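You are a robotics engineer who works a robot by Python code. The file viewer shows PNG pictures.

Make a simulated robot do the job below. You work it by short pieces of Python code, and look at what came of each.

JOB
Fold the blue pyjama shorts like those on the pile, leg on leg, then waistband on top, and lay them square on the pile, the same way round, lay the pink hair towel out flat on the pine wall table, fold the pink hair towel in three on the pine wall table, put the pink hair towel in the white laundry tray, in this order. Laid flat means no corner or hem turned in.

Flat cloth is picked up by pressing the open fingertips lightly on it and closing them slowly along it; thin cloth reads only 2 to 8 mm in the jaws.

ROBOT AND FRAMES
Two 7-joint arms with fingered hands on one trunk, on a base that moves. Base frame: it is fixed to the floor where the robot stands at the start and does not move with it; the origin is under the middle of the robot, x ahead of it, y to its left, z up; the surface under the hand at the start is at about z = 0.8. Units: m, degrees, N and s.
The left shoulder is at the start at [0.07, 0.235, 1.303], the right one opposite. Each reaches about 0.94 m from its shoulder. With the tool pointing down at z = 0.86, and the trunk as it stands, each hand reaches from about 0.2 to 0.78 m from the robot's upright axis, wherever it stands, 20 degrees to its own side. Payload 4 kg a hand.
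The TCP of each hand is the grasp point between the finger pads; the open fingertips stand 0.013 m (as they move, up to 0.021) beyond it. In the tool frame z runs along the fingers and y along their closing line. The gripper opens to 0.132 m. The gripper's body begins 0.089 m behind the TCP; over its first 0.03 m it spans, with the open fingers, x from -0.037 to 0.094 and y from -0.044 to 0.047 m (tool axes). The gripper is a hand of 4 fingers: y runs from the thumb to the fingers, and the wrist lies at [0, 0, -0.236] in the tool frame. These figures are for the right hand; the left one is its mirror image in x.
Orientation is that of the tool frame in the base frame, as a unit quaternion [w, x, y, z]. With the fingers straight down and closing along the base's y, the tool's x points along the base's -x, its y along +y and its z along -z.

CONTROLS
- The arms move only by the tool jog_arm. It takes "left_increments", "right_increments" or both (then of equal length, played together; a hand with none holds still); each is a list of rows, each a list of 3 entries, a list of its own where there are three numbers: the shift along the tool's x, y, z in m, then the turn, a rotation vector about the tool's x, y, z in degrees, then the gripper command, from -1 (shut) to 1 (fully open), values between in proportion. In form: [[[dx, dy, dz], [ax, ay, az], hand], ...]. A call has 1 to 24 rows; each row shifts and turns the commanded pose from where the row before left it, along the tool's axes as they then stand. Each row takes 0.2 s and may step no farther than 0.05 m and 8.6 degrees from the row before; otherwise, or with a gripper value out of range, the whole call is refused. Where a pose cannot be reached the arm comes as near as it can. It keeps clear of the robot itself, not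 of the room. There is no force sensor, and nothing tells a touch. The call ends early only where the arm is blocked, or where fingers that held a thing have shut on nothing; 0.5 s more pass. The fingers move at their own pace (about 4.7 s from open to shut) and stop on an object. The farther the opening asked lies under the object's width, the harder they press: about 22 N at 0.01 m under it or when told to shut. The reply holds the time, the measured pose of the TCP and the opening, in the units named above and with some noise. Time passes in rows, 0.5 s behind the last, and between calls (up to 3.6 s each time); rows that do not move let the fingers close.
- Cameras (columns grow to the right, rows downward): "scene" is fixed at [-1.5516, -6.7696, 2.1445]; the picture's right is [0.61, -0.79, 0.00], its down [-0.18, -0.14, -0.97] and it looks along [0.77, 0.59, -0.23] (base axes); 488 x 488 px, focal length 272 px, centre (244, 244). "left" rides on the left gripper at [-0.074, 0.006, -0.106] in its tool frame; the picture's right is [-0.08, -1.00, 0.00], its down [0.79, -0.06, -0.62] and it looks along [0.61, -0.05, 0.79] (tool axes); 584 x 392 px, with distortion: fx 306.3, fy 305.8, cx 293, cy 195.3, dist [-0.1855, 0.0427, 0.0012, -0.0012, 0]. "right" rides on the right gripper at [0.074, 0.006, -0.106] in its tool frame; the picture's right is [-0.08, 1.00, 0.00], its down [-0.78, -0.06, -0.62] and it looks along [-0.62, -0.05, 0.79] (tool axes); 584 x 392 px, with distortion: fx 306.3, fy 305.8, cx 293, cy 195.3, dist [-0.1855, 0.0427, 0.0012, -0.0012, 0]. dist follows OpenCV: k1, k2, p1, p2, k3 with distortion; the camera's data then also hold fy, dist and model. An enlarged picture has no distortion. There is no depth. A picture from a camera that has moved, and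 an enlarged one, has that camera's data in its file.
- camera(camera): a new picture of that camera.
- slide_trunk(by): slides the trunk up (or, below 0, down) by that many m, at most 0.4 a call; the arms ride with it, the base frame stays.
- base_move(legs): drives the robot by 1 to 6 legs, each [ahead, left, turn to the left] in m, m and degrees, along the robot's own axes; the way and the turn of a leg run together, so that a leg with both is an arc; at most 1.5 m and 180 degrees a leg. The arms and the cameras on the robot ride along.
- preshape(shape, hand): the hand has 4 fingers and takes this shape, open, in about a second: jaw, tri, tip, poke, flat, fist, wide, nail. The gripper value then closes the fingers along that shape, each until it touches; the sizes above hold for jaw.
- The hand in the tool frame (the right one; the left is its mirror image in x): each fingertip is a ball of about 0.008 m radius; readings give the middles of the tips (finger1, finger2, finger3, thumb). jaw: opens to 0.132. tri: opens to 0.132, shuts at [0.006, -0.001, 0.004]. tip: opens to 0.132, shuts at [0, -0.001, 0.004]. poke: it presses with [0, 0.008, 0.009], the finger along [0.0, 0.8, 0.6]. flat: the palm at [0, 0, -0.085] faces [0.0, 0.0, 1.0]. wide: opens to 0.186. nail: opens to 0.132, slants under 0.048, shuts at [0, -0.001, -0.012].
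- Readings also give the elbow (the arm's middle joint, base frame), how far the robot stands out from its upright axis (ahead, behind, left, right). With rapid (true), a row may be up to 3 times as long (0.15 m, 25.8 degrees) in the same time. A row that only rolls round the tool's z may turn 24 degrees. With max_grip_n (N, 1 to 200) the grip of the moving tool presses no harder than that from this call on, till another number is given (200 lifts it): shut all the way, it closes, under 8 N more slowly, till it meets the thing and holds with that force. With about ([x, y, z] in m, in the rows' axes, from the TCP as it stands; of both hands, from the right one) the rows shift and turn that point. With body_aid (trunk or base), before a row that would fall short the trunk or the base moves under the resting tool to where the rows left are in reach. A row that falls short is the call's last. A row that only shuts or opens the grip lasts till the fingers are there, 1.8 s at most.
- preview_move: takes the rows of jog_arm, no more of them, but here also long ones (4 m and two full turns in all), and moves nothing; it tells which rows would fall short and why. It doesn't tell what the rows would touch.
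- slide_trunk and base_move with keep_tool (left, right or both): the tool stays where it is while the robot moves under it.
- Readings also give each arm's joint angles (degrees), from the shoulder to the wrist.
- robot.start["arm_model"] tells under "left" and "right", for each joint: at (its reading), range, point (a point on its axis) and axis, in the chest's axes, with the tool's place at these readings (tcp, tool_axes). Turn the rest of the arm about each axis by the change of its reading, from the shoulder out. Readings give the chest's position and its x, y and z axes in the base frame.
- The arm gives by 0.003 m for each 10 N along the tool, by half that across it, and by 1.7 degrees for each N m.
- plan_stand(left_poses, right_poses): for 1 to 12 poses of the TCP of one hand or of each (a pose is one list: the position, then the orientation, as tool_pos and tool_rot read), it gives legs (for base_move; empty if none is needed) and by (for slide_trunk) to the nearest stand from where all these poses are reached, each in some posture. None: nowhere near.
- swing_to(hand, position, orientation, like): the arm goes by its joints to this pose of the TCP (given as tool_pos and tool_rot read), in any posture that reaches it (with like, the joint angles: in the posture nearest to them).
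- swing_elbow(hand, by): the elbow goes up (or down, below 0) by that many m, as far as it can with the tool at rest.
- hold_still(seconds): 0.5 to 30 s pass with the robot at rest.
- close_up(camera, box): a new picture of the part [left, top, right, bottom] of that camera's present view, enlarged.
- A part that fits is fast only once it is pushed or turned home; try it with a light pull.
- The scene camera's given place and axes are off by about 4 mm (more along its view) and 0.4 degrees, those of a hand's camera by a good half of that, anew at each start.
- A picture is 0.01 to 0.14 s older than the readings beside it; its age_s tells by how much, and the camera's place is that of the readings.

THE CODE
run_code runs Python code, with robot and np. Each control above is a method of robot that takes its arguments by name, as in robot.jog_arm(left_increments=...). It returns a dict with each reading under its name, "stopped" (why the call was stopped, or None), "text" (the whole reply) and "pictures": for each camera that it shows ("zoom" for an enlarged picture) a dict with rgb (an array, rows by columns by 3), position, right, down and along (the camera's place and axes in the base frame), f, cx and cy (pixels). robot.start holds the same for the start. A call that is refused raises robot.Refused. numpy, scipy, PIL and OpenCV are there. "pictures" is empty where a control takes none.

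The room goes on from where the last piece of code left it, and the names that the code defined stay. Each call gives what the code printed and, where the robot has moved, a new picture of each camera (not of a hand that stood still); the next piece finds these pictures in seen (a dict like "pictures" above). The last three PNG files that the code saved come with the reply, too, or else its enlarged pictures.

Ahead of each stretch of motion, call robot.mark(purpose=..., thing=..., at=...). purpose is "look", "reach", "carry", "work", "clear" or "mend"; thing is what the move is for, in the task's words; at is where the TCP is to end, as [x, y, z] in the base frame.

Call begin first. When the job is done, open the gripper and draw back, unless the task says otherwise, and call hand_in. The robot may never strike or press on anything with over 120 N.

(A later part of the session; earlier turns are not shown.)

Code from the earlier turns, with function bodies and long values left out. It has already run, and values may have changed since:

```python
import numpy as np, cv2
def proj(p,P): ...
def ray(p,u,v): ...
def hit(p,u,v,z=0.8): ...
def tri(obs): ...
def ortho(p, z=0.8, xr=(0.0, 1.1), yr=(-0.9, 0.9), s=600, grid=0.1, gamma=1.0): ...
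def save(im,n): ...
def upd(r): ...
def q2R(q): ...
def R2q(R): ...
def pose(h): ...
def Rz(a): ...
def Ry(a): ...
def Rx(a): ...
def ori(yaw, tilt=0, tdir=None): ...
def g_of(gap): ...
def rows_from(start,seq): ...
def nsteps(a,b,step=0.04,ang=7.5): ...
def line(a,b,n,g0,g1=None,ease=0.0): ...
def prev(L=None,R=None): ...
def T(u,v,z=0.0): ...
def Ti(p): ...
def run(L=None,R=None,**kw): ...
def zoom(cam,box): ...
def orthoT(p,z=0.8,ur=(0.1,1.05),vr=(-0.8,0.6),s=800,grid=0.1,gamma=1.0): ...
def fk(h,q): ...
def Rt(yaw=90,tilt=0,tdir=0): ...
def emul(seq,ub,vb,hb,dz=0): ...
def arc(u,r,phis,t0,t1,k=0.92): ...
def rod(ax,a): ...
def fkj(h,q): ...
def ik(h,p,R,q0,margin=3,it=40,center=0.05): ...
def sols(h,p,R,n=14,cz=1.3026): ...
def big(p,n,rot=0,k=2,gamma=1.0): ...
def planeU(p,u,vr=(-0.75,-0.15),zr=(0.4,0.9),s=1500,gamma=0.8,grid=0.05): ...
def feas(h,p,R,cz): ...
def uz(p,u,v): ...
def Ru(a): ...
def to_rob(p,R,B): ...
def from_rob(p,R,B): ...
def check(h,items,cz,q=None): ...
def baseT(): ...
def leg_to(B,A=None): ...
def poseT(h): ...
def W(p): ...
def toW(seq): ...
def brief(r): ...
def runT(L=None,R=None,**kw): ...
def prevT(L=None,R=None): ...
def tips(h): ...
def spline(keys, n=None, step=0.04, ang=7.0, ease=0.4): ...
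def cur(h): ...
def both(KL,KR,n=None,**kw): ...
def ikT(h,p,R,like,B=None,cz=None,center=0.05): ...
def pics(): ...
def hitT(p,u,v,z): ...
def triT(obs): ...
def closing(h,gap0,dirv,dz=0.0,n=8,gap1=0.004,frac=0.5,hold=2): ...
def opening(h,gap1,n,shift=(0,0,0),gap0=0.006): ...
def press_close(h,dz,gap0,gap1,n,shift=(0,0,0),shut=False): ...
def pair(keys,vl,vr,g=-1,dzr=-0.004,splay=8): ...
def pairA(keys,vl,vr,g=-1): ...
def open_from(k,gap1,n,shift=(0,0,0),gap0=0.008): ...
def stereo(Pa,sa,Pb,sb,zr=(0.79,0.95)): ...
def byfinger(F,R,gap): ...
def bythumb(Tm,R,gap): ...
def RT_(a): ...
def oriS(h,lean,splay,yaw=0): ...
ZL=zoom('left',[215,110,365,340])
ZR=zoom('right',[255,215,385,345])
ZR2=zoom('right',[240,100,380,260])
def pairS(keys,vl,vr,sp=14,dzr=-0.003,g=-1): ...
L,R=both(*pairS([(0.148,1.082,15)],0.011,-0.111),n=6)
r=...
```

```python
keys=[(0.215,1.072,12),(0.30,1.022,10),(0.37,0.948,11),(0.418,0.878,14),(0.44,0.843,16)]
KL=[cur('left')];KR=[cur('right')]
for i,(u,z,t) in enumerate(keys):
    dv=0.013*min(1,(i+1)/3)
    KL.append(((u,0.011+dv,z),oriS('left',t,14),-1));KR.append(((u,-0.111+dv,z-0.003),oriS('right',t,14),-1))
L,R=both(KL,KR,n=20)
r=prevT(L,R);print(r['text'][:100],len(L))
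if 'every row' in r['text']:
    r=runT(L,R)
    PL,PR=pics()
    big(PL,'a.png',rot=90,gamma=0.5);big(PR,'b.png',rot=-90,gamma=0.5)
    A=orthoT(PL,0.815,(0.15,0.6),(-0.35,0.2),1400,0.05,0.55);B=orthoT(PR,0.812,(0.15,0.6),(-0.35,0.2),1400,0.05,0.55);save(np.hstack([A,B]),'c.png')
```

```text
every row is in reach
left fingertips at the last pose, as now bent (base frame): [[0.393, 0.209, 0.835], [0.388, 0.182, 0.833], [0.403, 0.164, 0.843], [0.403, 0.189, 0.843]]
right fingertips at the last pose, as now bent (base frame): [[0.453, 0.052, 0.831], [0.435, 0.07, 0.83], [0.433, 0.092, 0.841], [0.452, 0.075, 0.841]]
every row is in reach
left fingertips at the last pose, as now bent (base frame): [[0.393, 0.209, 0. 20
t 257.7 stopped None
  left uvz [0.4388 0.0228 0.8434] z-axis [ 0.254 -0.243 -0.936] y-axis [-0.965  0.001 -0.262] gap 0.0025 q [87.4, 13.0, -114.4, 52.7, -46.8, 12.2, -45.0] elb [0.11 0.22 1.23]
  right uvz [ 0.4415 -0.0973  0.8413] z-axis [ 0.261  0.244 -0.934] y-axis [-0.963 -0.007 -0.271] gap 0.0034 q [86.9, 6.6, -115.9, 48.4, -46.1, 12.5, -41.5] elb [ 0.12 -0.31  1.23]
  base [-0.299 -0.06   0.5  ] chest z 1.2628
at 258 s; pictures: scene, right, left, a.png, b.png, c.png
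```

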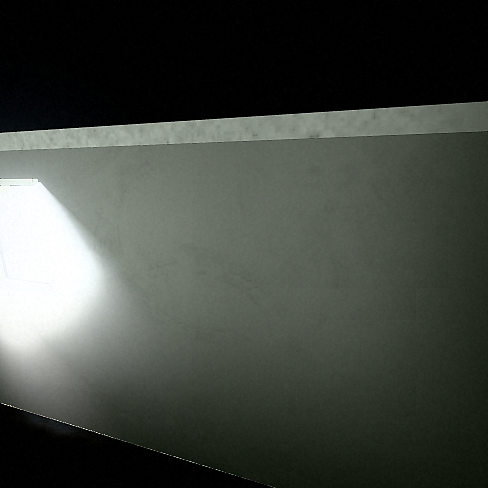

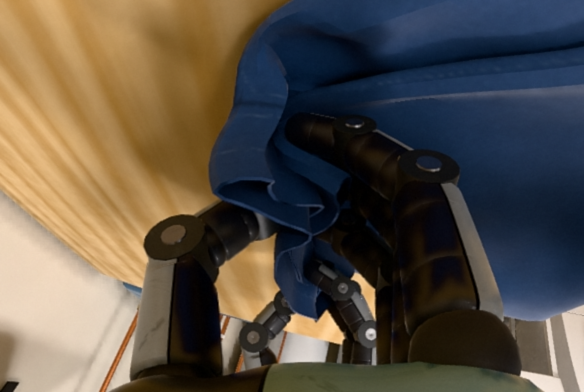

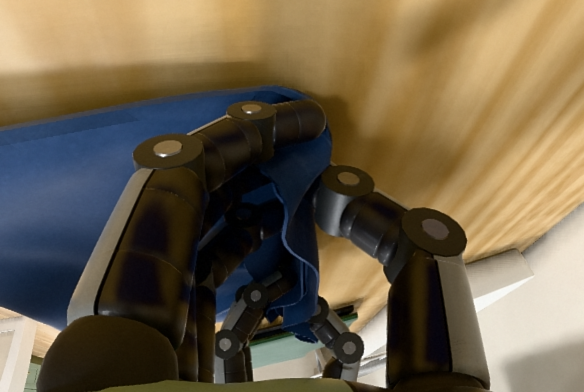

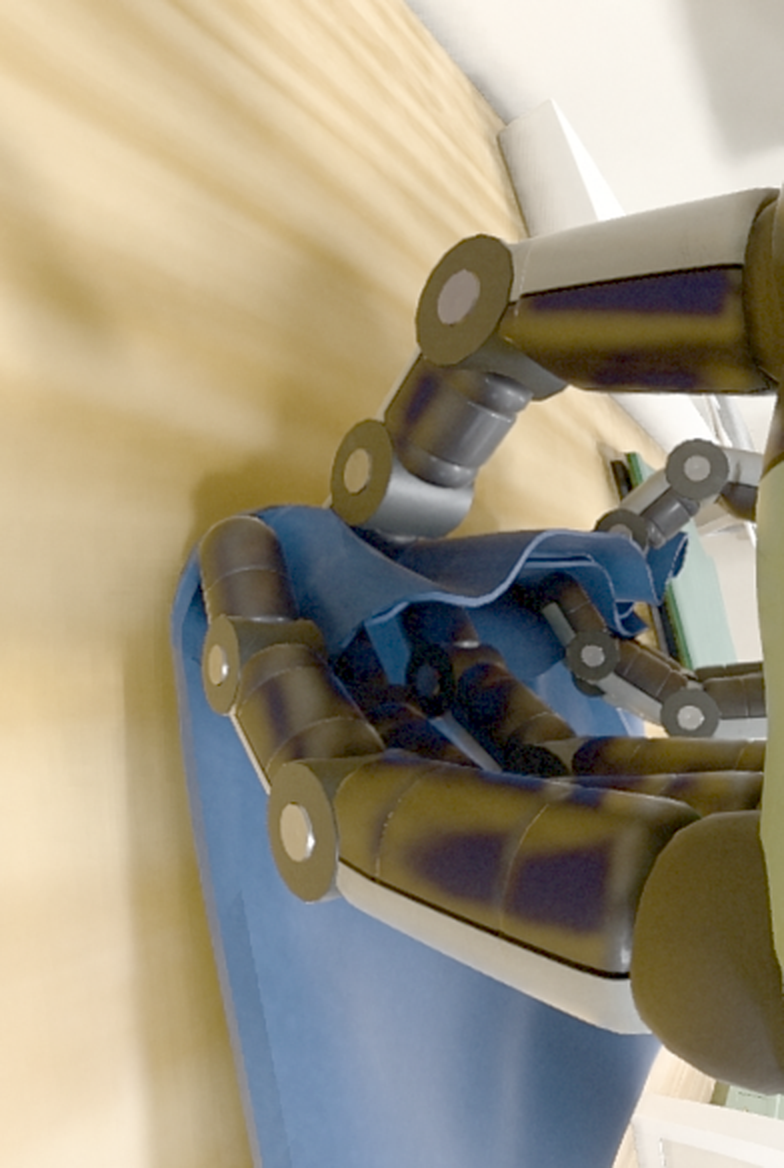

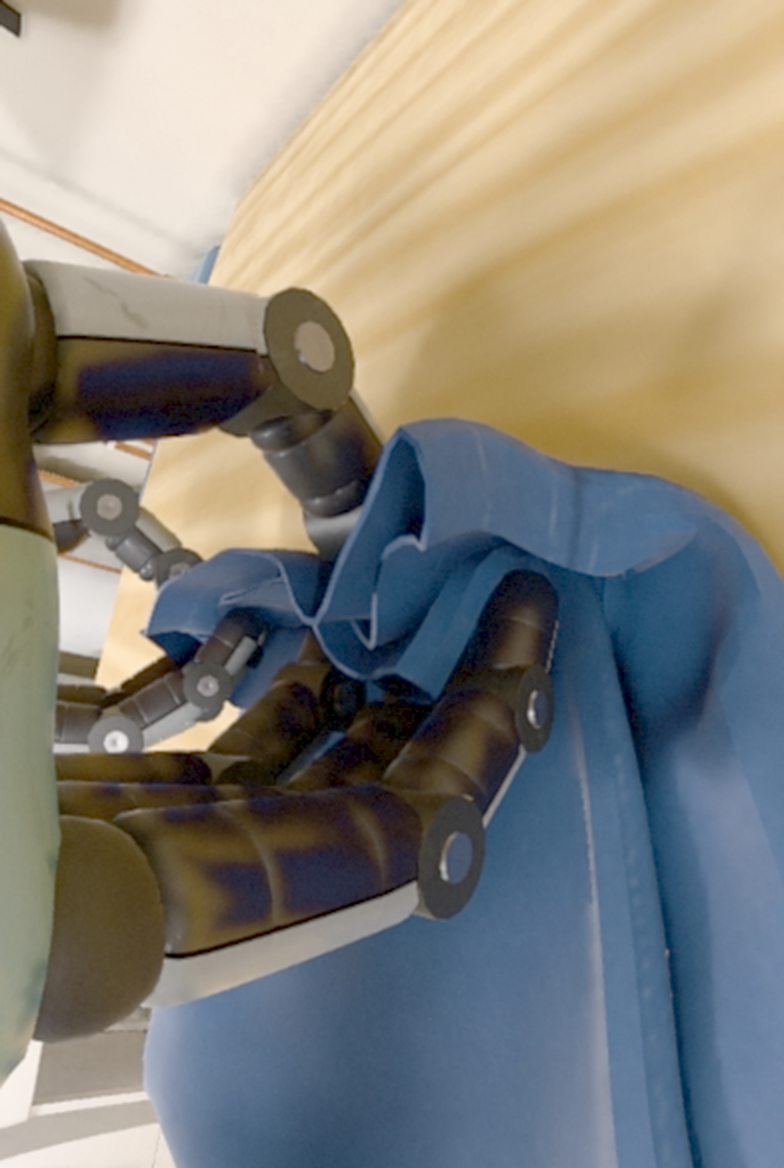

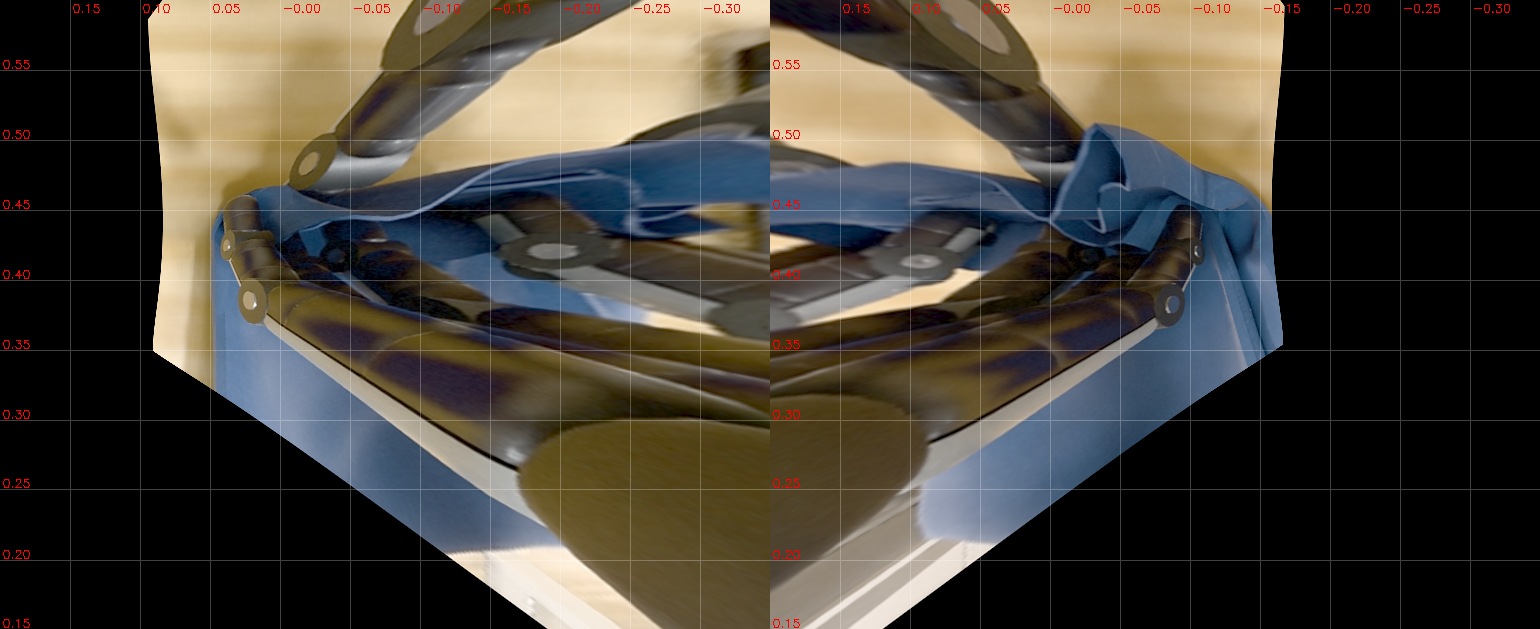

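```python
robot.mark(purpose='clear',thing='blue pyjama shorts',at=W((0.28,-0.07,0.98)))
L=open_from(cur('left'),0.05,8,shift=(0.022,0,0.007));R=open_from(cur('right'),0.05,8,shift=(0.022,0,0.007))
g=g_of(0.06)
KL=[L[-1],((0.465,0.03,0.895),oriS('left',17,13),g),((0.39,0.085,0.98),oriS('left',22,5),g),((0.28,0.11,0.99),oriS('left',28,0),g)]
KR=[R[-1],((0.467,-0.104,0.893),oriS('right',17,13),g),((0.39,-0.21,0.98),oriS('right',22,5),g),((0.28,-0.27,0.99),oriS('right',28,0),g)]
L2,R2=both(KL,KR,n=13)
r=prevT(L+L2,R+R2);print(r['text'][:100],len(L))
if 'every row' in r['text']:
    r=runT(L+L2,R+R2)
    PL,PR=pics()
    big(PL,'a.png',rot=90,gamma=0.5);big(PR,'b.png',rot=-90,gamma=0.5)
    A=orthoT(PL,0.815,(0.15,0.6),(-0.35,0.2),1400,0.05,0.55);B=orthoT(PR,0.812,(0.15,0.6),(-0.35,0.2),1400,0.05,0.55);save(np.hstack([A,B]),'c.png')
```

```text
every row is in reach
left fingertips at the last pose, as now bent (base frame): [[0.21, 0.231, 0.986], [0.209, 0.206, 0.976], [0.224, 0.187, 0.983], [0.221, 0.211, 0.989]]
right fingertips at the last pose, as now bent (base frame): [[0.366, -0.17, 0.983], [0.351, -0.152, 0.976], [0.35, -0.127, 0.984], [0.365, -0.146, 0.99]]
every row is in reach
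left fingertips at the last pose, as now bent (base frame): [[0.21, 0.231, 0.9 8
t 263.3 stopped None
  left uvz [0.2787 0.1124 0.9875] z-axis [ 0.482  0.002 -0.876] y-axis [-0.876  0.001 -0.482] gap 0.0591 q [110.7, 38.7, -115.1, 117.8, -65.4, -19.5, -14.0] elb [0.04 0.37 1.35]
  right uvz [ 0.2779 -0.272   0.9883] z-axis [ 0.472 -0.001 -0.881] y-axis [-0.881  0.004 -0.472] gap 0.0587 q [112.5, 44.4, -117.3, 119.1, -64.0, -18.6, -17.9] elb [ 0.03 -0.52  1.35]
  base [-0.299 -0.06   0.5  ] chest z 1.2642
at 263 s; pictures: scene, right, left, a.png, b.png, c.png
```

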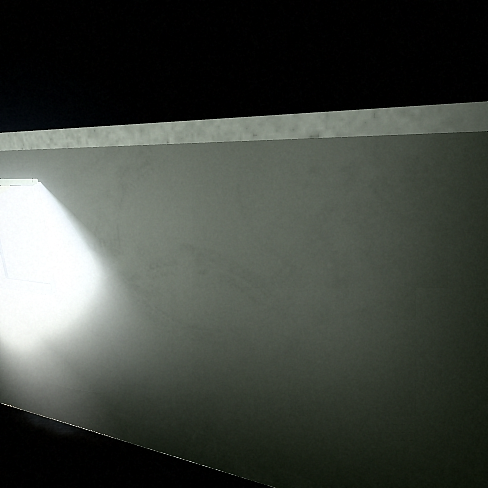

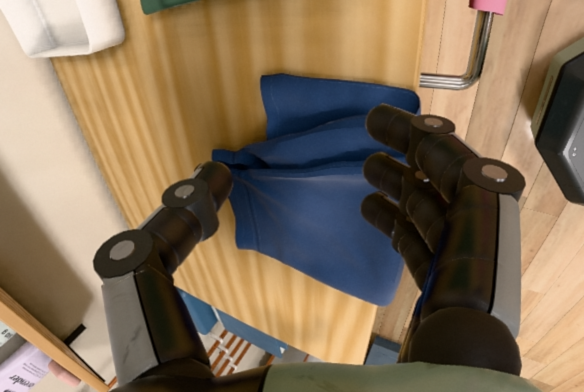

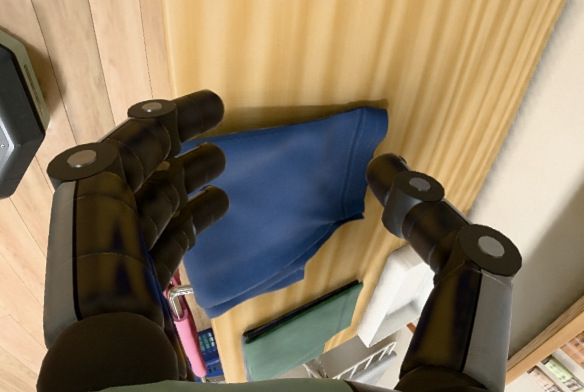

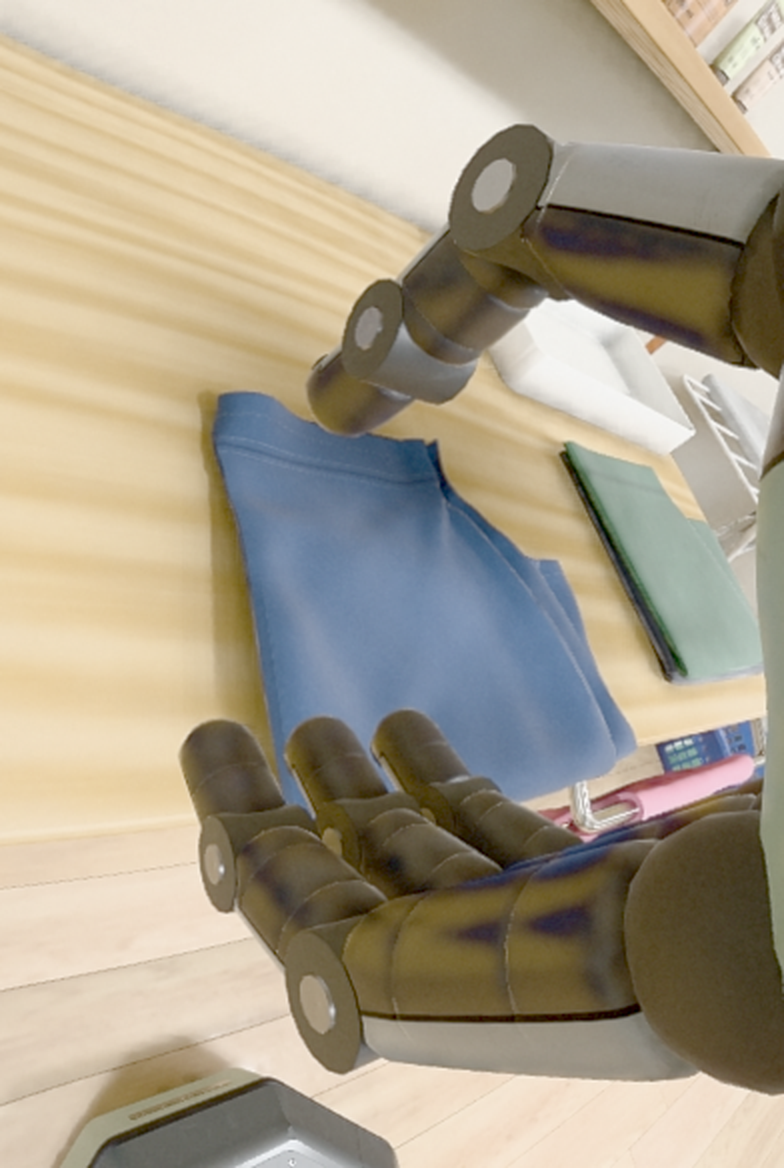

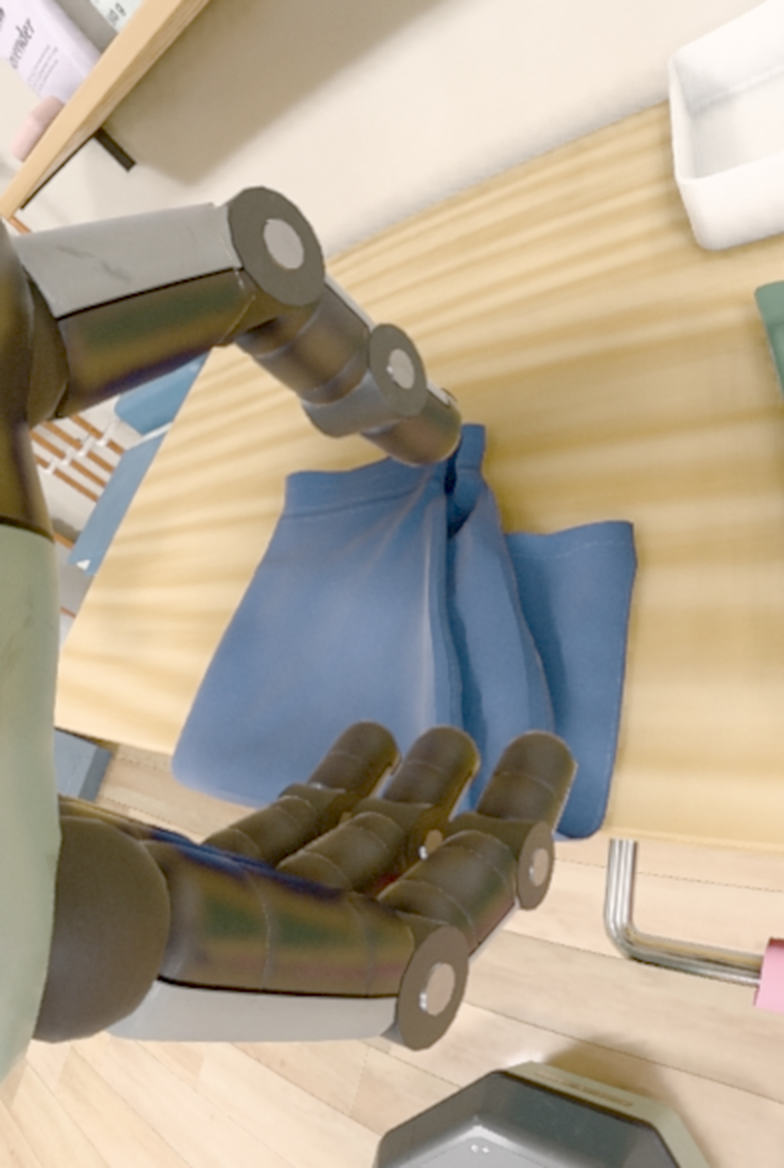

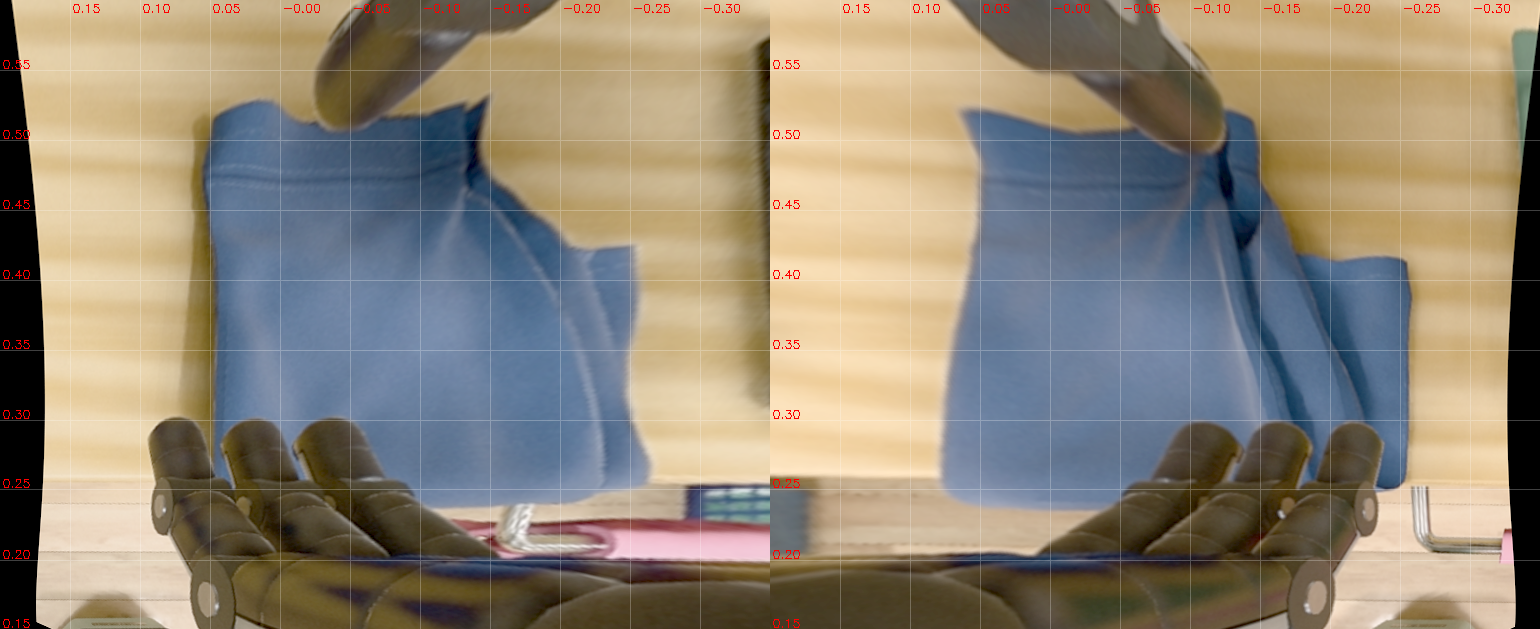

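```python
def unrotL(x,y): return ((1168-y)/2,x/2)   # pixel in a picture saved with rot=90
def unrotR(x,y): return (y/2,(784-x)/2)
for nm,a,b in[('waist left',(219,395),(287,476)),('hem right',(557,561),(632,522)),('waist right2',(438,440),(484,426)),('fold right2',(634,750),(600,828)),('band seam left',(214,437),(283,513))]:
    print(nm,triT([(PL,*unrotL(*a)),(PR,*unrotR(*b))]))
ZR=zoom('right',[195,55,440,215]);big(ZR,'b.png',rot=-90,gamma=0.45)
ZL=zoom('left',[170,190,400,330]);big(ZL,'a.png',rot=90,gamma=0.45)
```

```text
waist left (array([0.5096, 0.0497, 0.8215]), [array([-0.3, -0.1]), array([-0.2,  0.1])])
hem right (array([ 0.4201, -0.2526,  0.8123]), [array([-3.2, -0.4]), array([-5.2,  0.8])])
waist right2 (array([ 0.5192, -0.143 ,  0.8168]), [array([-4.4, -1.1]), array([-5.1,  1.5])])
fold right2 (array([ 0.2543, -0.2544,  0.8172]), [array([ 0.6, -0.2]), array([1.2, 0.1])])
band seam left (array([0.4796, 0.0522, 0.8112]), [array([-1.8, -0.4]), array([-1.3,  0.4])])
at 263 s; pictures: b.png, a.png
```

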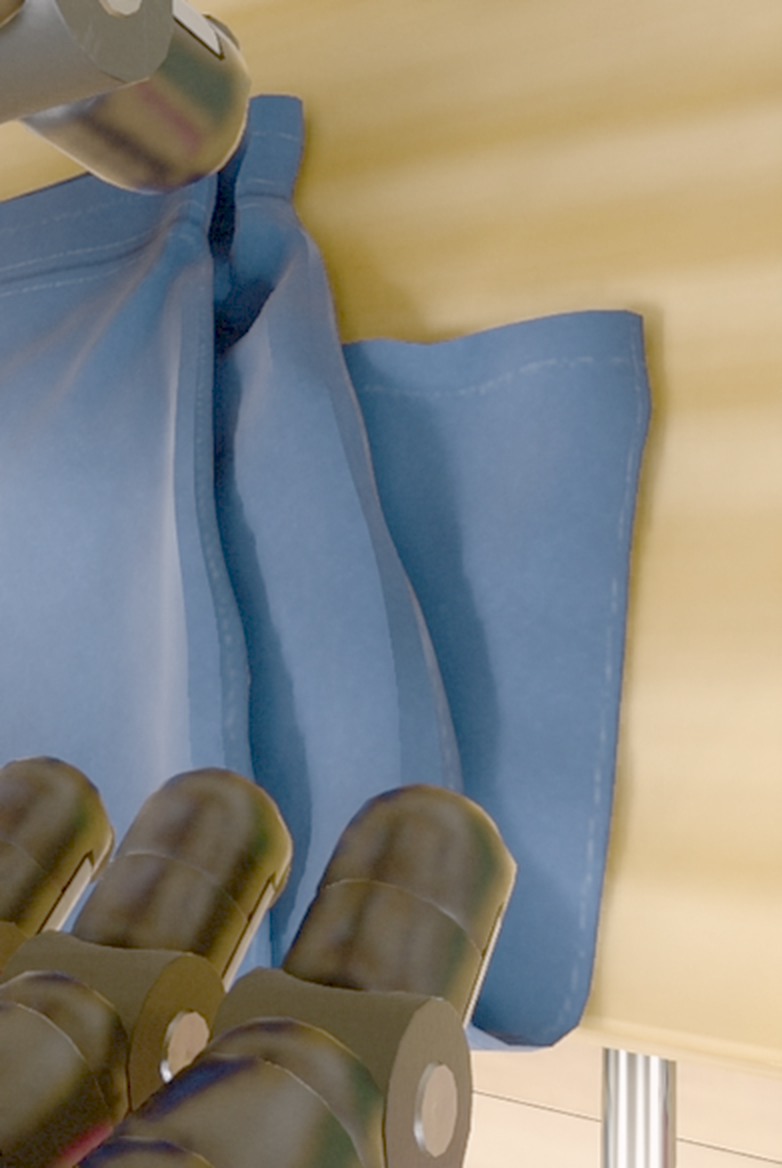

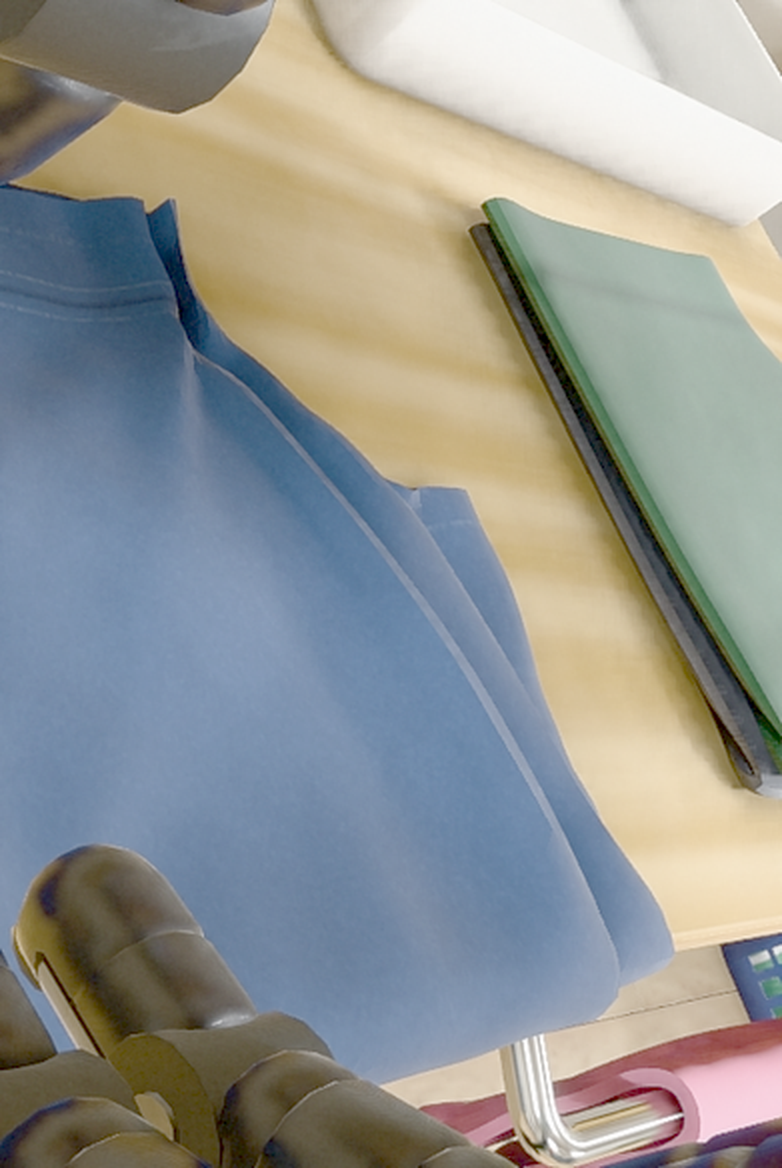

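```python
robot.mark(purpose='work',thing='blue pyjama shorts, draw the cross fold over the table edge',at=W((0.335,-0.06,0.84)))
RLp=oriS('left',14,6);RRp=oriS('right',14,6)
KL=[cur('left'),byfinger((0.325,0.04,0.90),oriS('left',20,4),0.06),byfinger((0.345,0.015,0.845),RLp,0.06),byfinger((0.343,0.015,0.826),RLp,0.06)]
KR=[cur('right'),byfinger((0.325,-0.185,0.90),oriS('right',20,4),0.06),byfinger((0.345,-0.15,0.845),RRp,0.06),byfinger((0.343,-0.15,0.823),RRp,0.06)]
L,R=both(KL,KR,n=9)
L+=line(L[-1][:2],byfinger((0.308,0.015,0.826),RLp,0.06)[:2],5,g_of(0.06),ease=0.5)
R+=line(R[-1][:2],byfinger((0.308,-0.15,0.823),RRp,0.06)[:2],5,g_of(0.06),ease=0.5)
r=prevT(L,R);print(r['text'][:100],len(L))
if 'every row' in r['text']:
    r=runT(L,R)
    PL,PR=pics();print(tips('left'),tips('right'))
    big(PL,'a.png',rot=90,gamma=0.5);big(PR,'b.png',rot=-90,gamma=0.5)
    A=orthoT(PL,0.815,(0.15,0.6),(-0.35,0.2),1400,0.05,0.55);B=orthoT(PR,0.812,(0.15,0.6),(-0.35,0.2),1400,0.05,0.55);save(np.hstack([A,B]),'c.png')
```

```text
every row is in reach
left fingertips at the last pose, as now bent (base frame): [[0.272, 0.151, 0.822], [0.28, 0.129, 0.825], [0.289, 0.108, 0.828], [0.349, 0.157, 0.845]]
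right fingertips at the last pose, as now bent (base frame): [[0.352, -0.044, 0.819], [0.343, -0.023, 0.822], [0.333, -0.002, 0.824], [0.411, 0.004, 0.842]]
every row is in reach
left fingertips at the last pose, as now bent (base frame): [[0.272, 0.151, 0. 14
t 267.0 stopped None
  left uvz [0.3441 0.0151 0.8388] z-axis [ 0.236 -0.105 -0.966] y-axis [-0.971  0.003 -0.238] gap 0.0593 q [92.3, 17.6, -117.0, 79.1, -52.7, -2.6, -28.3] elb [0.11 0.25 1.26]
  right uvz [ 0.3445 -0.1498  0.8368] z-axis [ 0.246  0.103 -0.964] y-axis [-0.969  0.001 -0.247] gap 0.0587 q [92.6, 19.4, -117.8, 80.6, -51.7, -3.5, -28.0] elb [ 0.11 -0.39  1.26]
  base [-0.299 -0.06   0.5  ] chest z 1.2621
[[ 0.31    0.0377  0.8233]
 [ 0.3084  0.0144  0.8251]
 [ 0.3088 -0.008   0.8277]
 [ 0.383   0.0144  0.8448]] [[ 0.3085 -0.1719  0.8208]
 [ 0.309  -0.149   0.8228]
 [ 0.3092 -0.1253  0.8239]
 [ 0.383  -0.1498  0.842 ]]
at 267 s; pictures: scene, right, left, a.png, b.png, c.png
```

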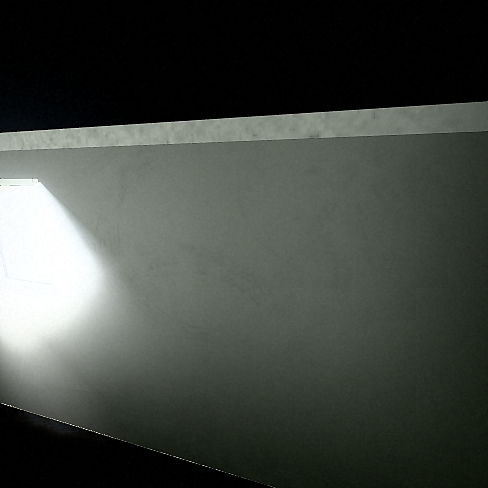

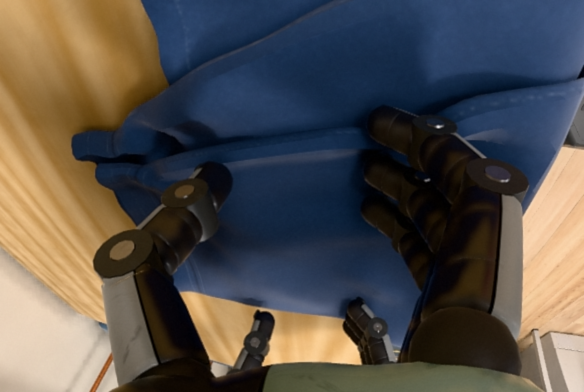

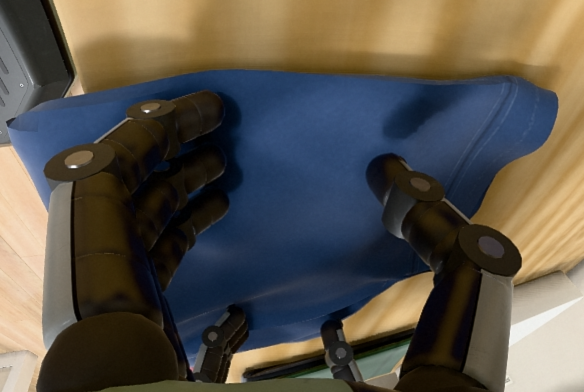

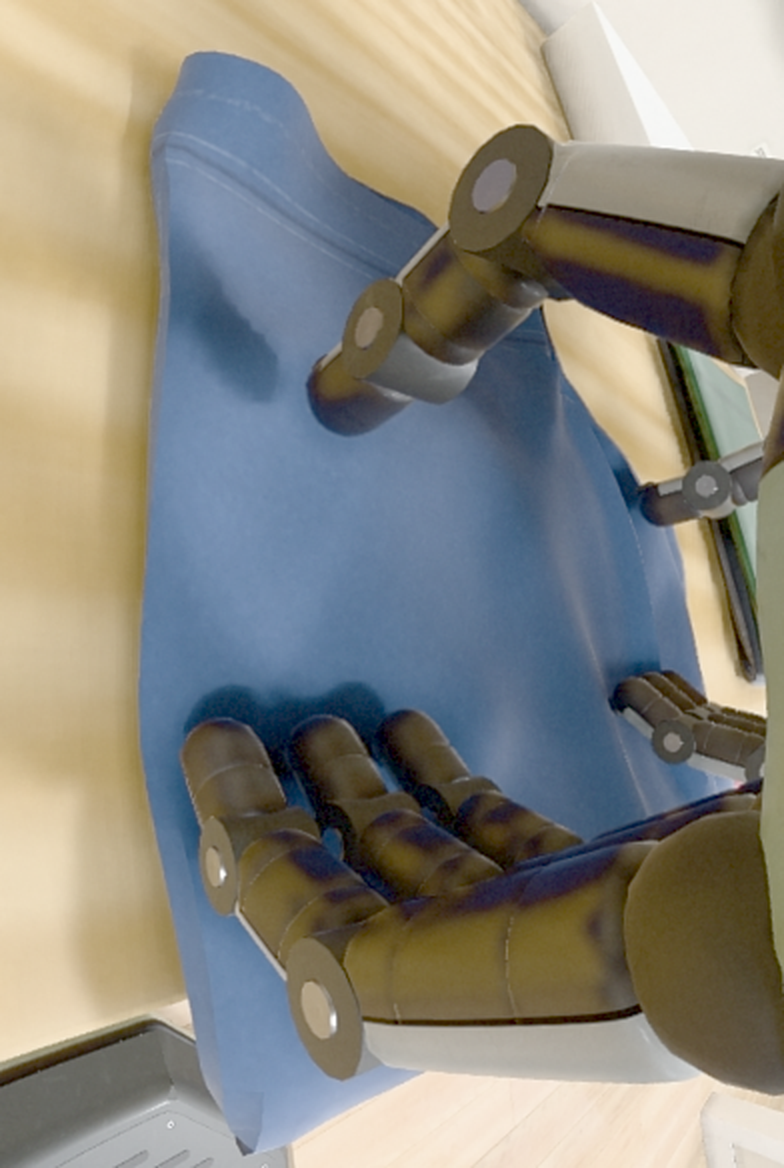

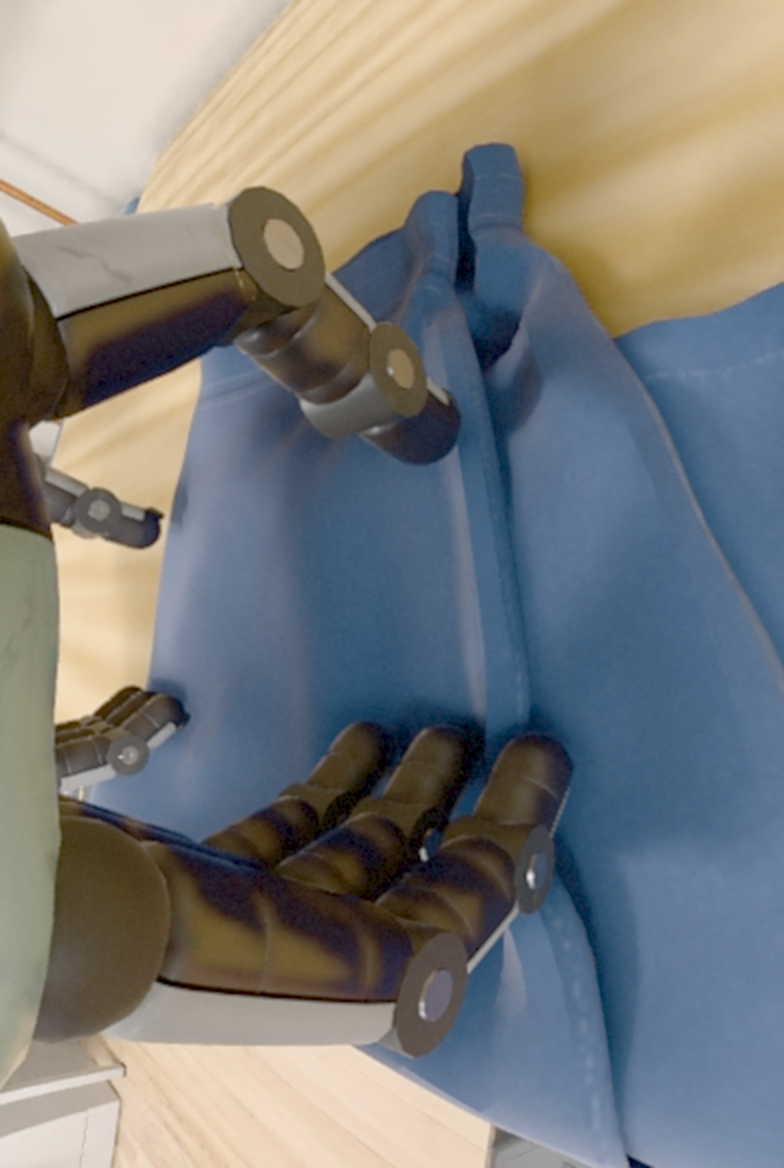

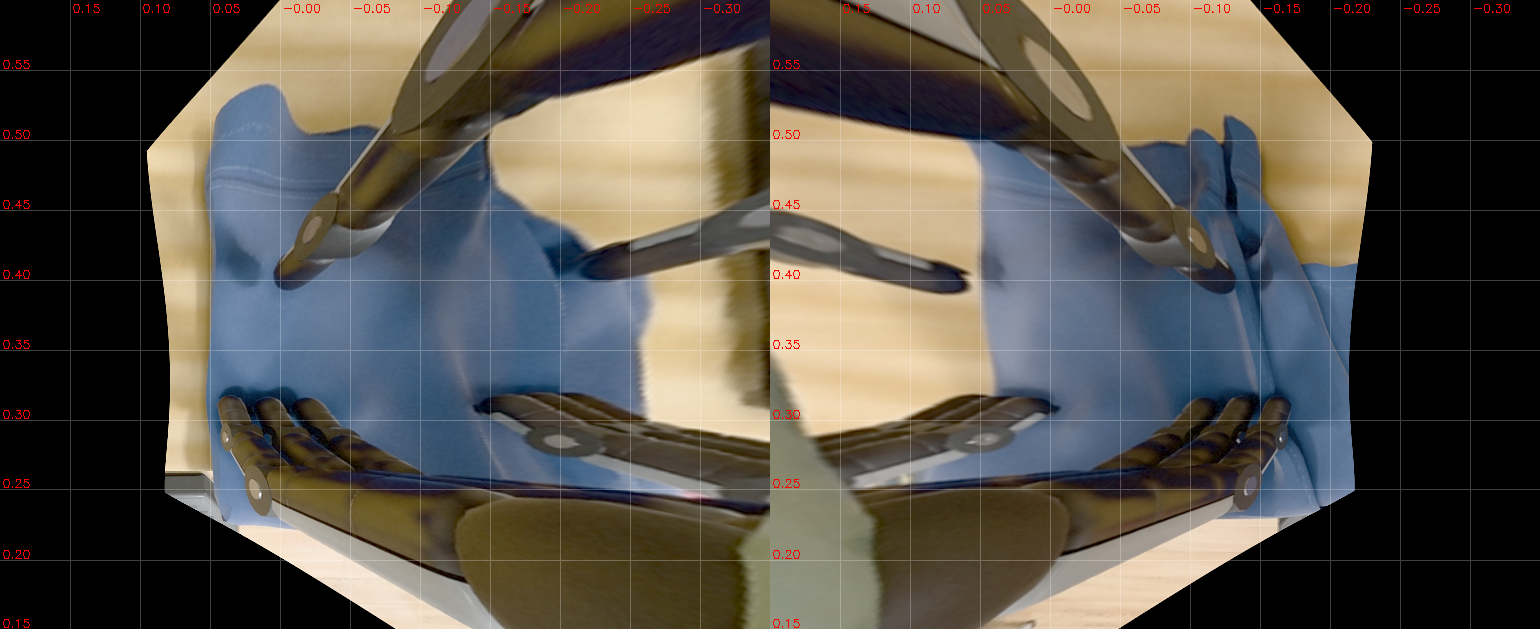

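```python
g=g_of(0.06)
L=[byfinger((0.308,0.015,0.822),RLp,0.06)];R=[byfinger((0.308,-0.15,0.8183),RRp,0.06)]
L+=line(L[-1][:2],byfinger((0.286,0.015,0.822),RLp,0.06)[:2],4,g,ease=0.5)
R+=line(R[-1][:2],byfinger((0.286,-0.15,0.8183),RRp,0.06)[:2],4,g,ease=0.5)
L.append(byfinger((0.286,0.015,0.835),RLp,0.06));R.append(byfinger((0.286,-0.15,0.833),RRp,0.06))
KL=[L[-1],byfinger((0.268,0.017,0.872),oriS('left',22,7),0.062),byfinger((0.19,0.02,0.868),oriS('left',40,8),0.066),byfinger((0.145,0.022,0.815),oriS('left',50,9),0.07)]
KR=[R[-1],byfinger((0.268,-0.151,0.872),oriS('right',22,7),0.062),byfinger((0.19,-0.152,0.868),oriS('right',40,8),0.066),byfinger((0.145,-0.153,0.812),oriS('right',50,9),0.07)]
L2,R2=both(KL,KR,n=11)
r=prevT(L+L2,R+R2);print(r['text'][:100],len(L))
if 'every row' in r['text']:
    r=runT(L+L2,R+R2)
    PL,PR=pics();print(tips('left'),tips('right'))
    big(PL,'a.png',rot=90,gamma=0.5);big(PR,'b.png',rot=-90,gamma=0.5)
    A=orthoT(PL,0.815,(0.15,0.6),(-0.35,0.2),1400,0.05,0.55);B=orthoT(PR,0.812,(0.15,0.6),(-0.35,0.2),1400,0.05,0.55);save(np.hstack([A,B]),'c.png')
```

```text
every row is in reach
left fingertips at the last pose, as now bent (base frame): [[0.124, 0.098, 0.818], [0.129, 0.076, 0.819], [0.135, 0.054, 0.822], [0.174, 0.094, 0.879]]
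right fingertips at the last pose, as now bent (base frame): [[0.206, -0.107, 0.814], [0.196, -0.087, 0.817], [0.185, -0.067, 0.818], [0.24, -0.069, 0.875]]
every row is in reach
left fingertips at the last pose, as now bent (base frame): [[0.124, 0.098, 0. 6
t 271.1 stopped None
  left uvz [0.1678 0.0235 0.8516] z-axis [ 0.757 -0.16  -0.634] y-axis [-0.642 -0.    -0.767] gap 0.0688 q [92.9, 20.2, -140.0, 129.3, -31.1, -76.4, -10.8] elb [0.1  0.27 1.26]
  right uvz [ 0.1682 -0.1551  0.8485] z-axis [ 0.756  0.156 -0.636] y-axis [-0.644 -0.002 -0.765] gap 0.0693 q [92.9, 20.8, -141.1, 129.4, -29.6, -76.8, -11.7] elb [ 0.1  -0.4   1.26]
  base [-0.299 -0.06   0.5  ] chest z 1.2631
[[ 1.464e-01  4.540e-02  8.133e-01]
 [ 1.449e-01  2.310e-02  8.166e-01]
 [ 1.415e-01 -3.000e-04  8.191e-01]
 [ 1.986e-01  2.310e-02  8.823e-01]] [[ 0.1473 -0.1772  0.8097]
 [ 0.1443 -0.1547  0.8126]
 [ 0.1431 -0.1315  0.815 ]
 [ 0.1984 -0.1545  0.8817]]
at 271 s; pictures: scene, right, left, a.png, b.png, c.png
```

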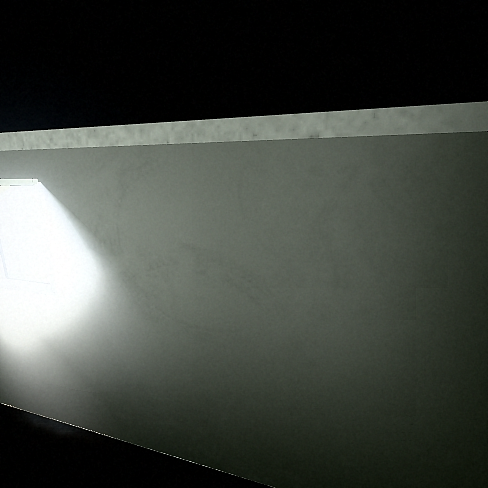

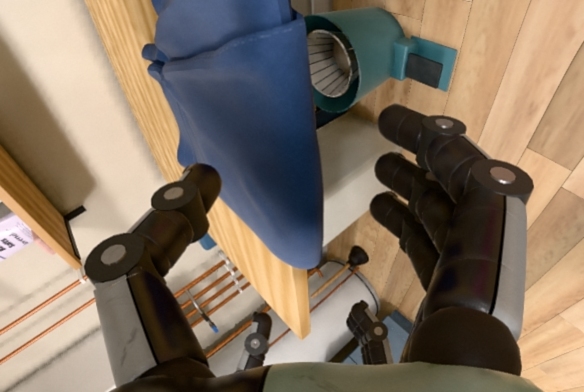

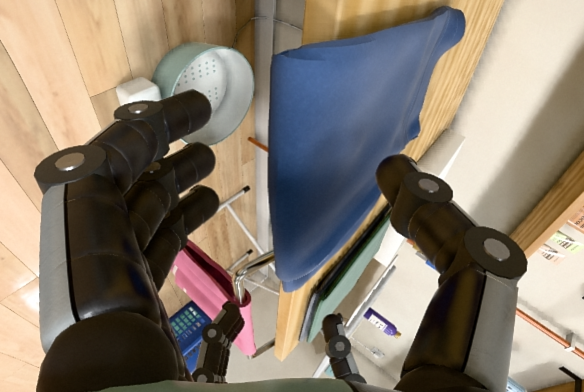

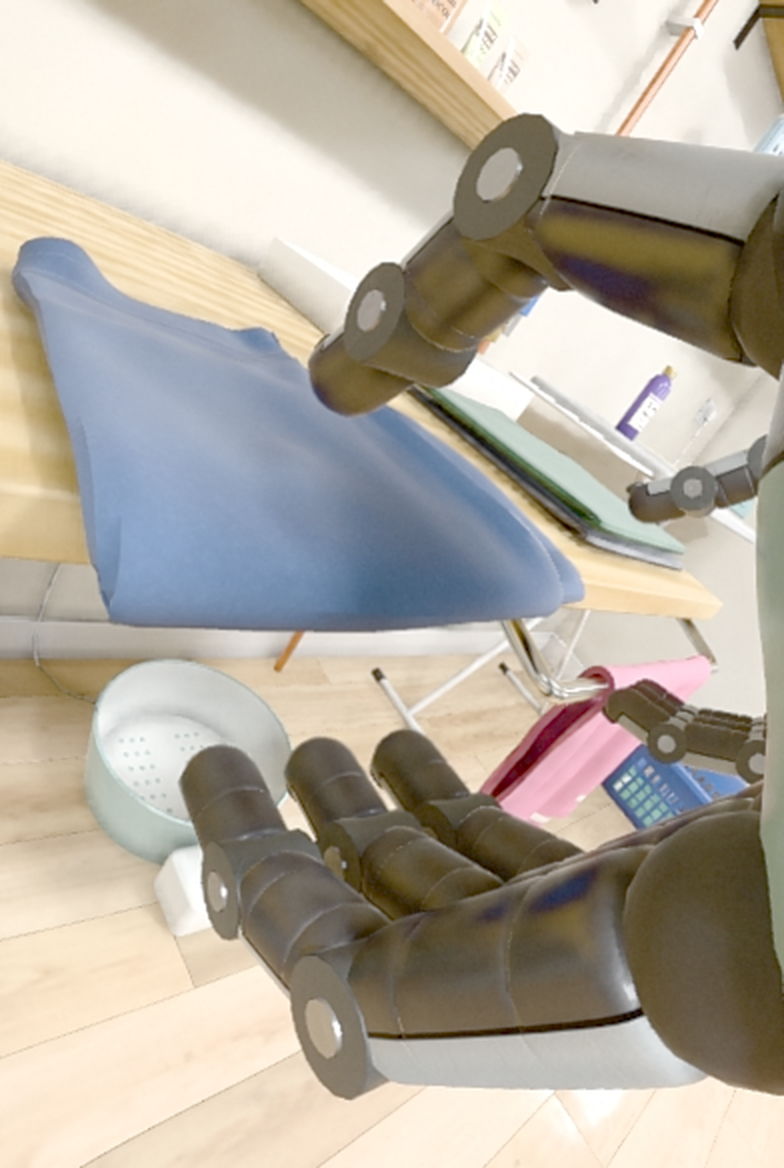

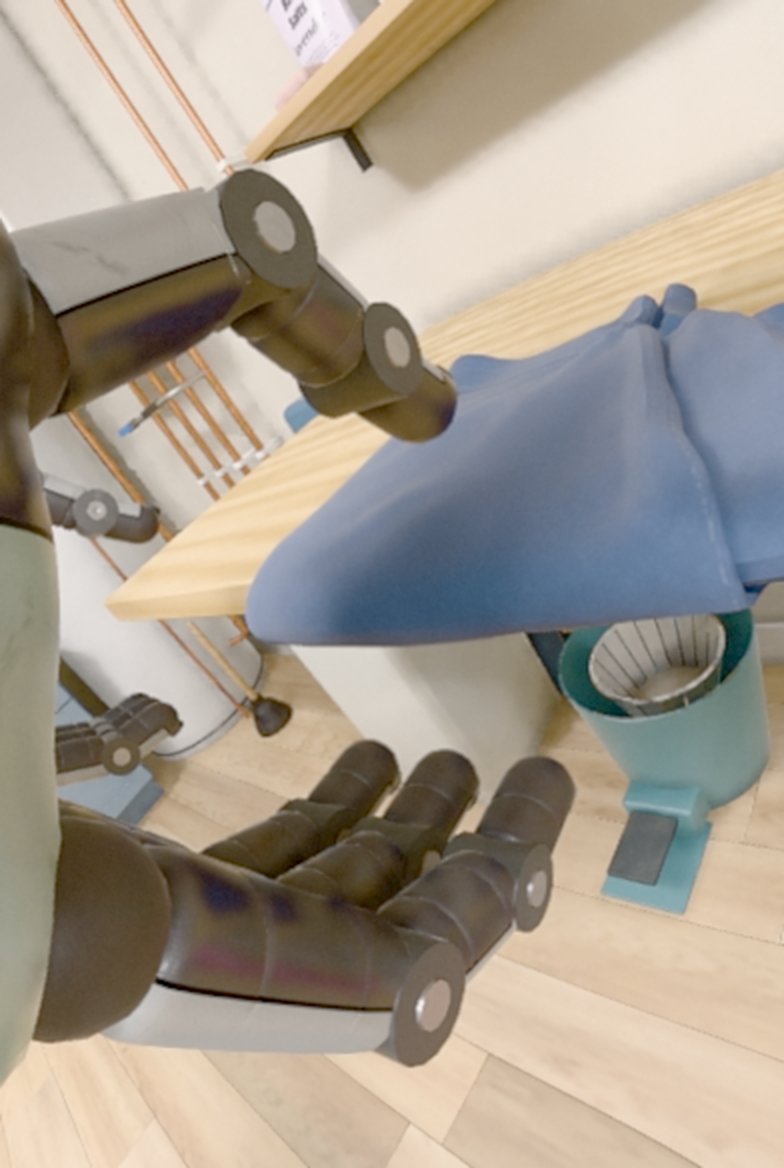

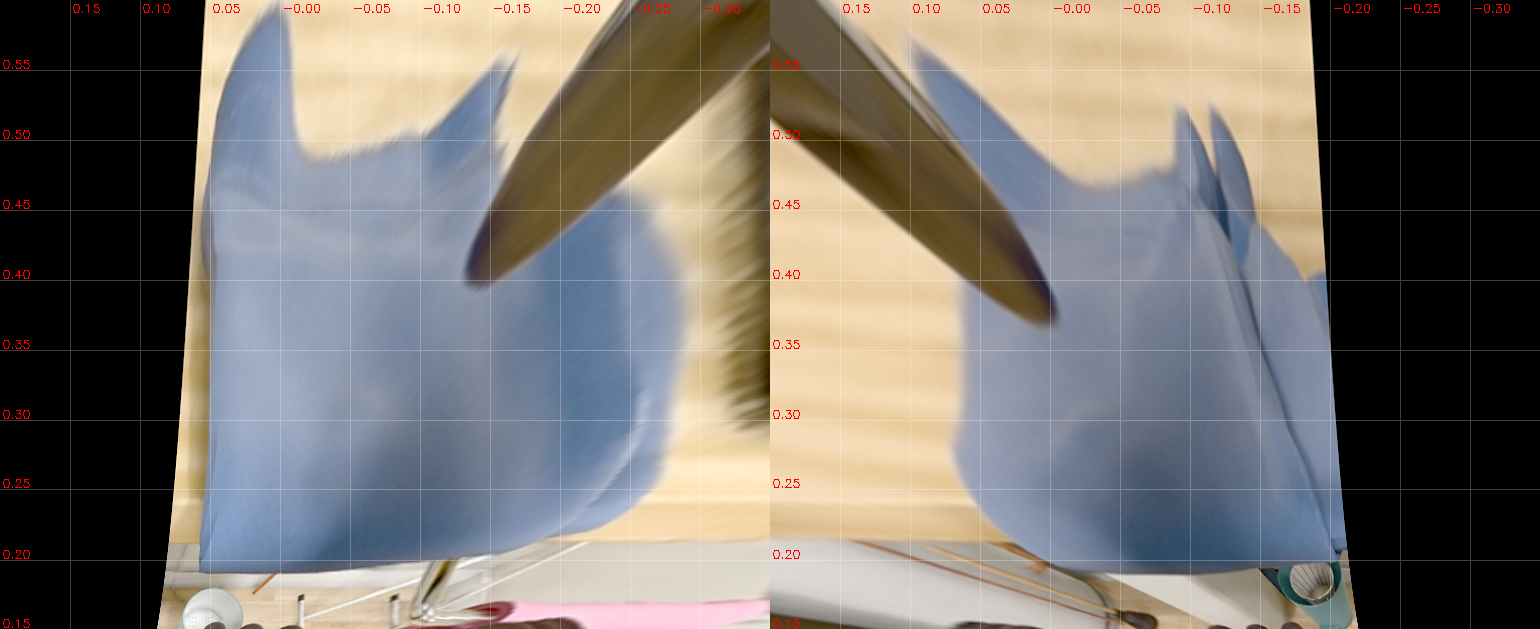

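```python
print('left end',triT([(PL,274,56),(PR,319,262)]))
print('right end outer',triT([(PL,277,274),(PR,305,18)]))
print(Ti(PL['position']),Ti(PR['position']))
for P,px in((PL,(269,150)),(PR,(322,190)),(PR,(313,90))):
    print([hitT(P,*px,z) for z in(0.80,0.79,0.78)])
# table edge
for P,px in((PL,(304,5)),(PL,(337,5)),(PR,(310,330)),(PR,(303,337))): print(hitT(P,*px,0.773),hitT(P,*px,0.803))
```

```text
left end (array([0.2179, 0.0429, 0.7909]), [array([-1.1, -0.1]), array([-0.6,  0. ])])
right end outer (array([ 0.2191, -0.199 ,  0.7995]), [array([-4.1, -0.1]), array([-9.1,  0.8])])
[0.09228857 0.1117665  0.907     ] [ 0.09365651 -0.24362411  0.9054    ]
[array([ 0.2075, -0.0151,  0.8   ]), array([ 0.2182, -0.0269,  0.79  ]), array([ 0.229 , -0.0388,  0.78  ])]
[array([ 0.2024, -0.0861,  0.8   ]), array([ 0.2127, -0.0712,  0.79  ]), array([ 0.223 , -0.0562,  0.78  ])]
[array([ 0.2082, -0.162 ,  0.8   ]), array([ 0.2191, -0.1542,  0.79  ]), array([ 0.23  , -0.1465,  0.78  ])]
[0.2653 0.0613 0.773 ] [0.2265 0.0726 0.803 ]
[0.3056 0.0567 0.773 ] [0.2579 0.0691 0.803 ]
[0.2673 0.4094 0.773 ] [0.2279 0.2614 0.803 ]
[0.2986 0.5326 0.773 ] [0.2521 0.3567 0.803 ]
at 271 s; pictures: none, as the robot has not moved
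```

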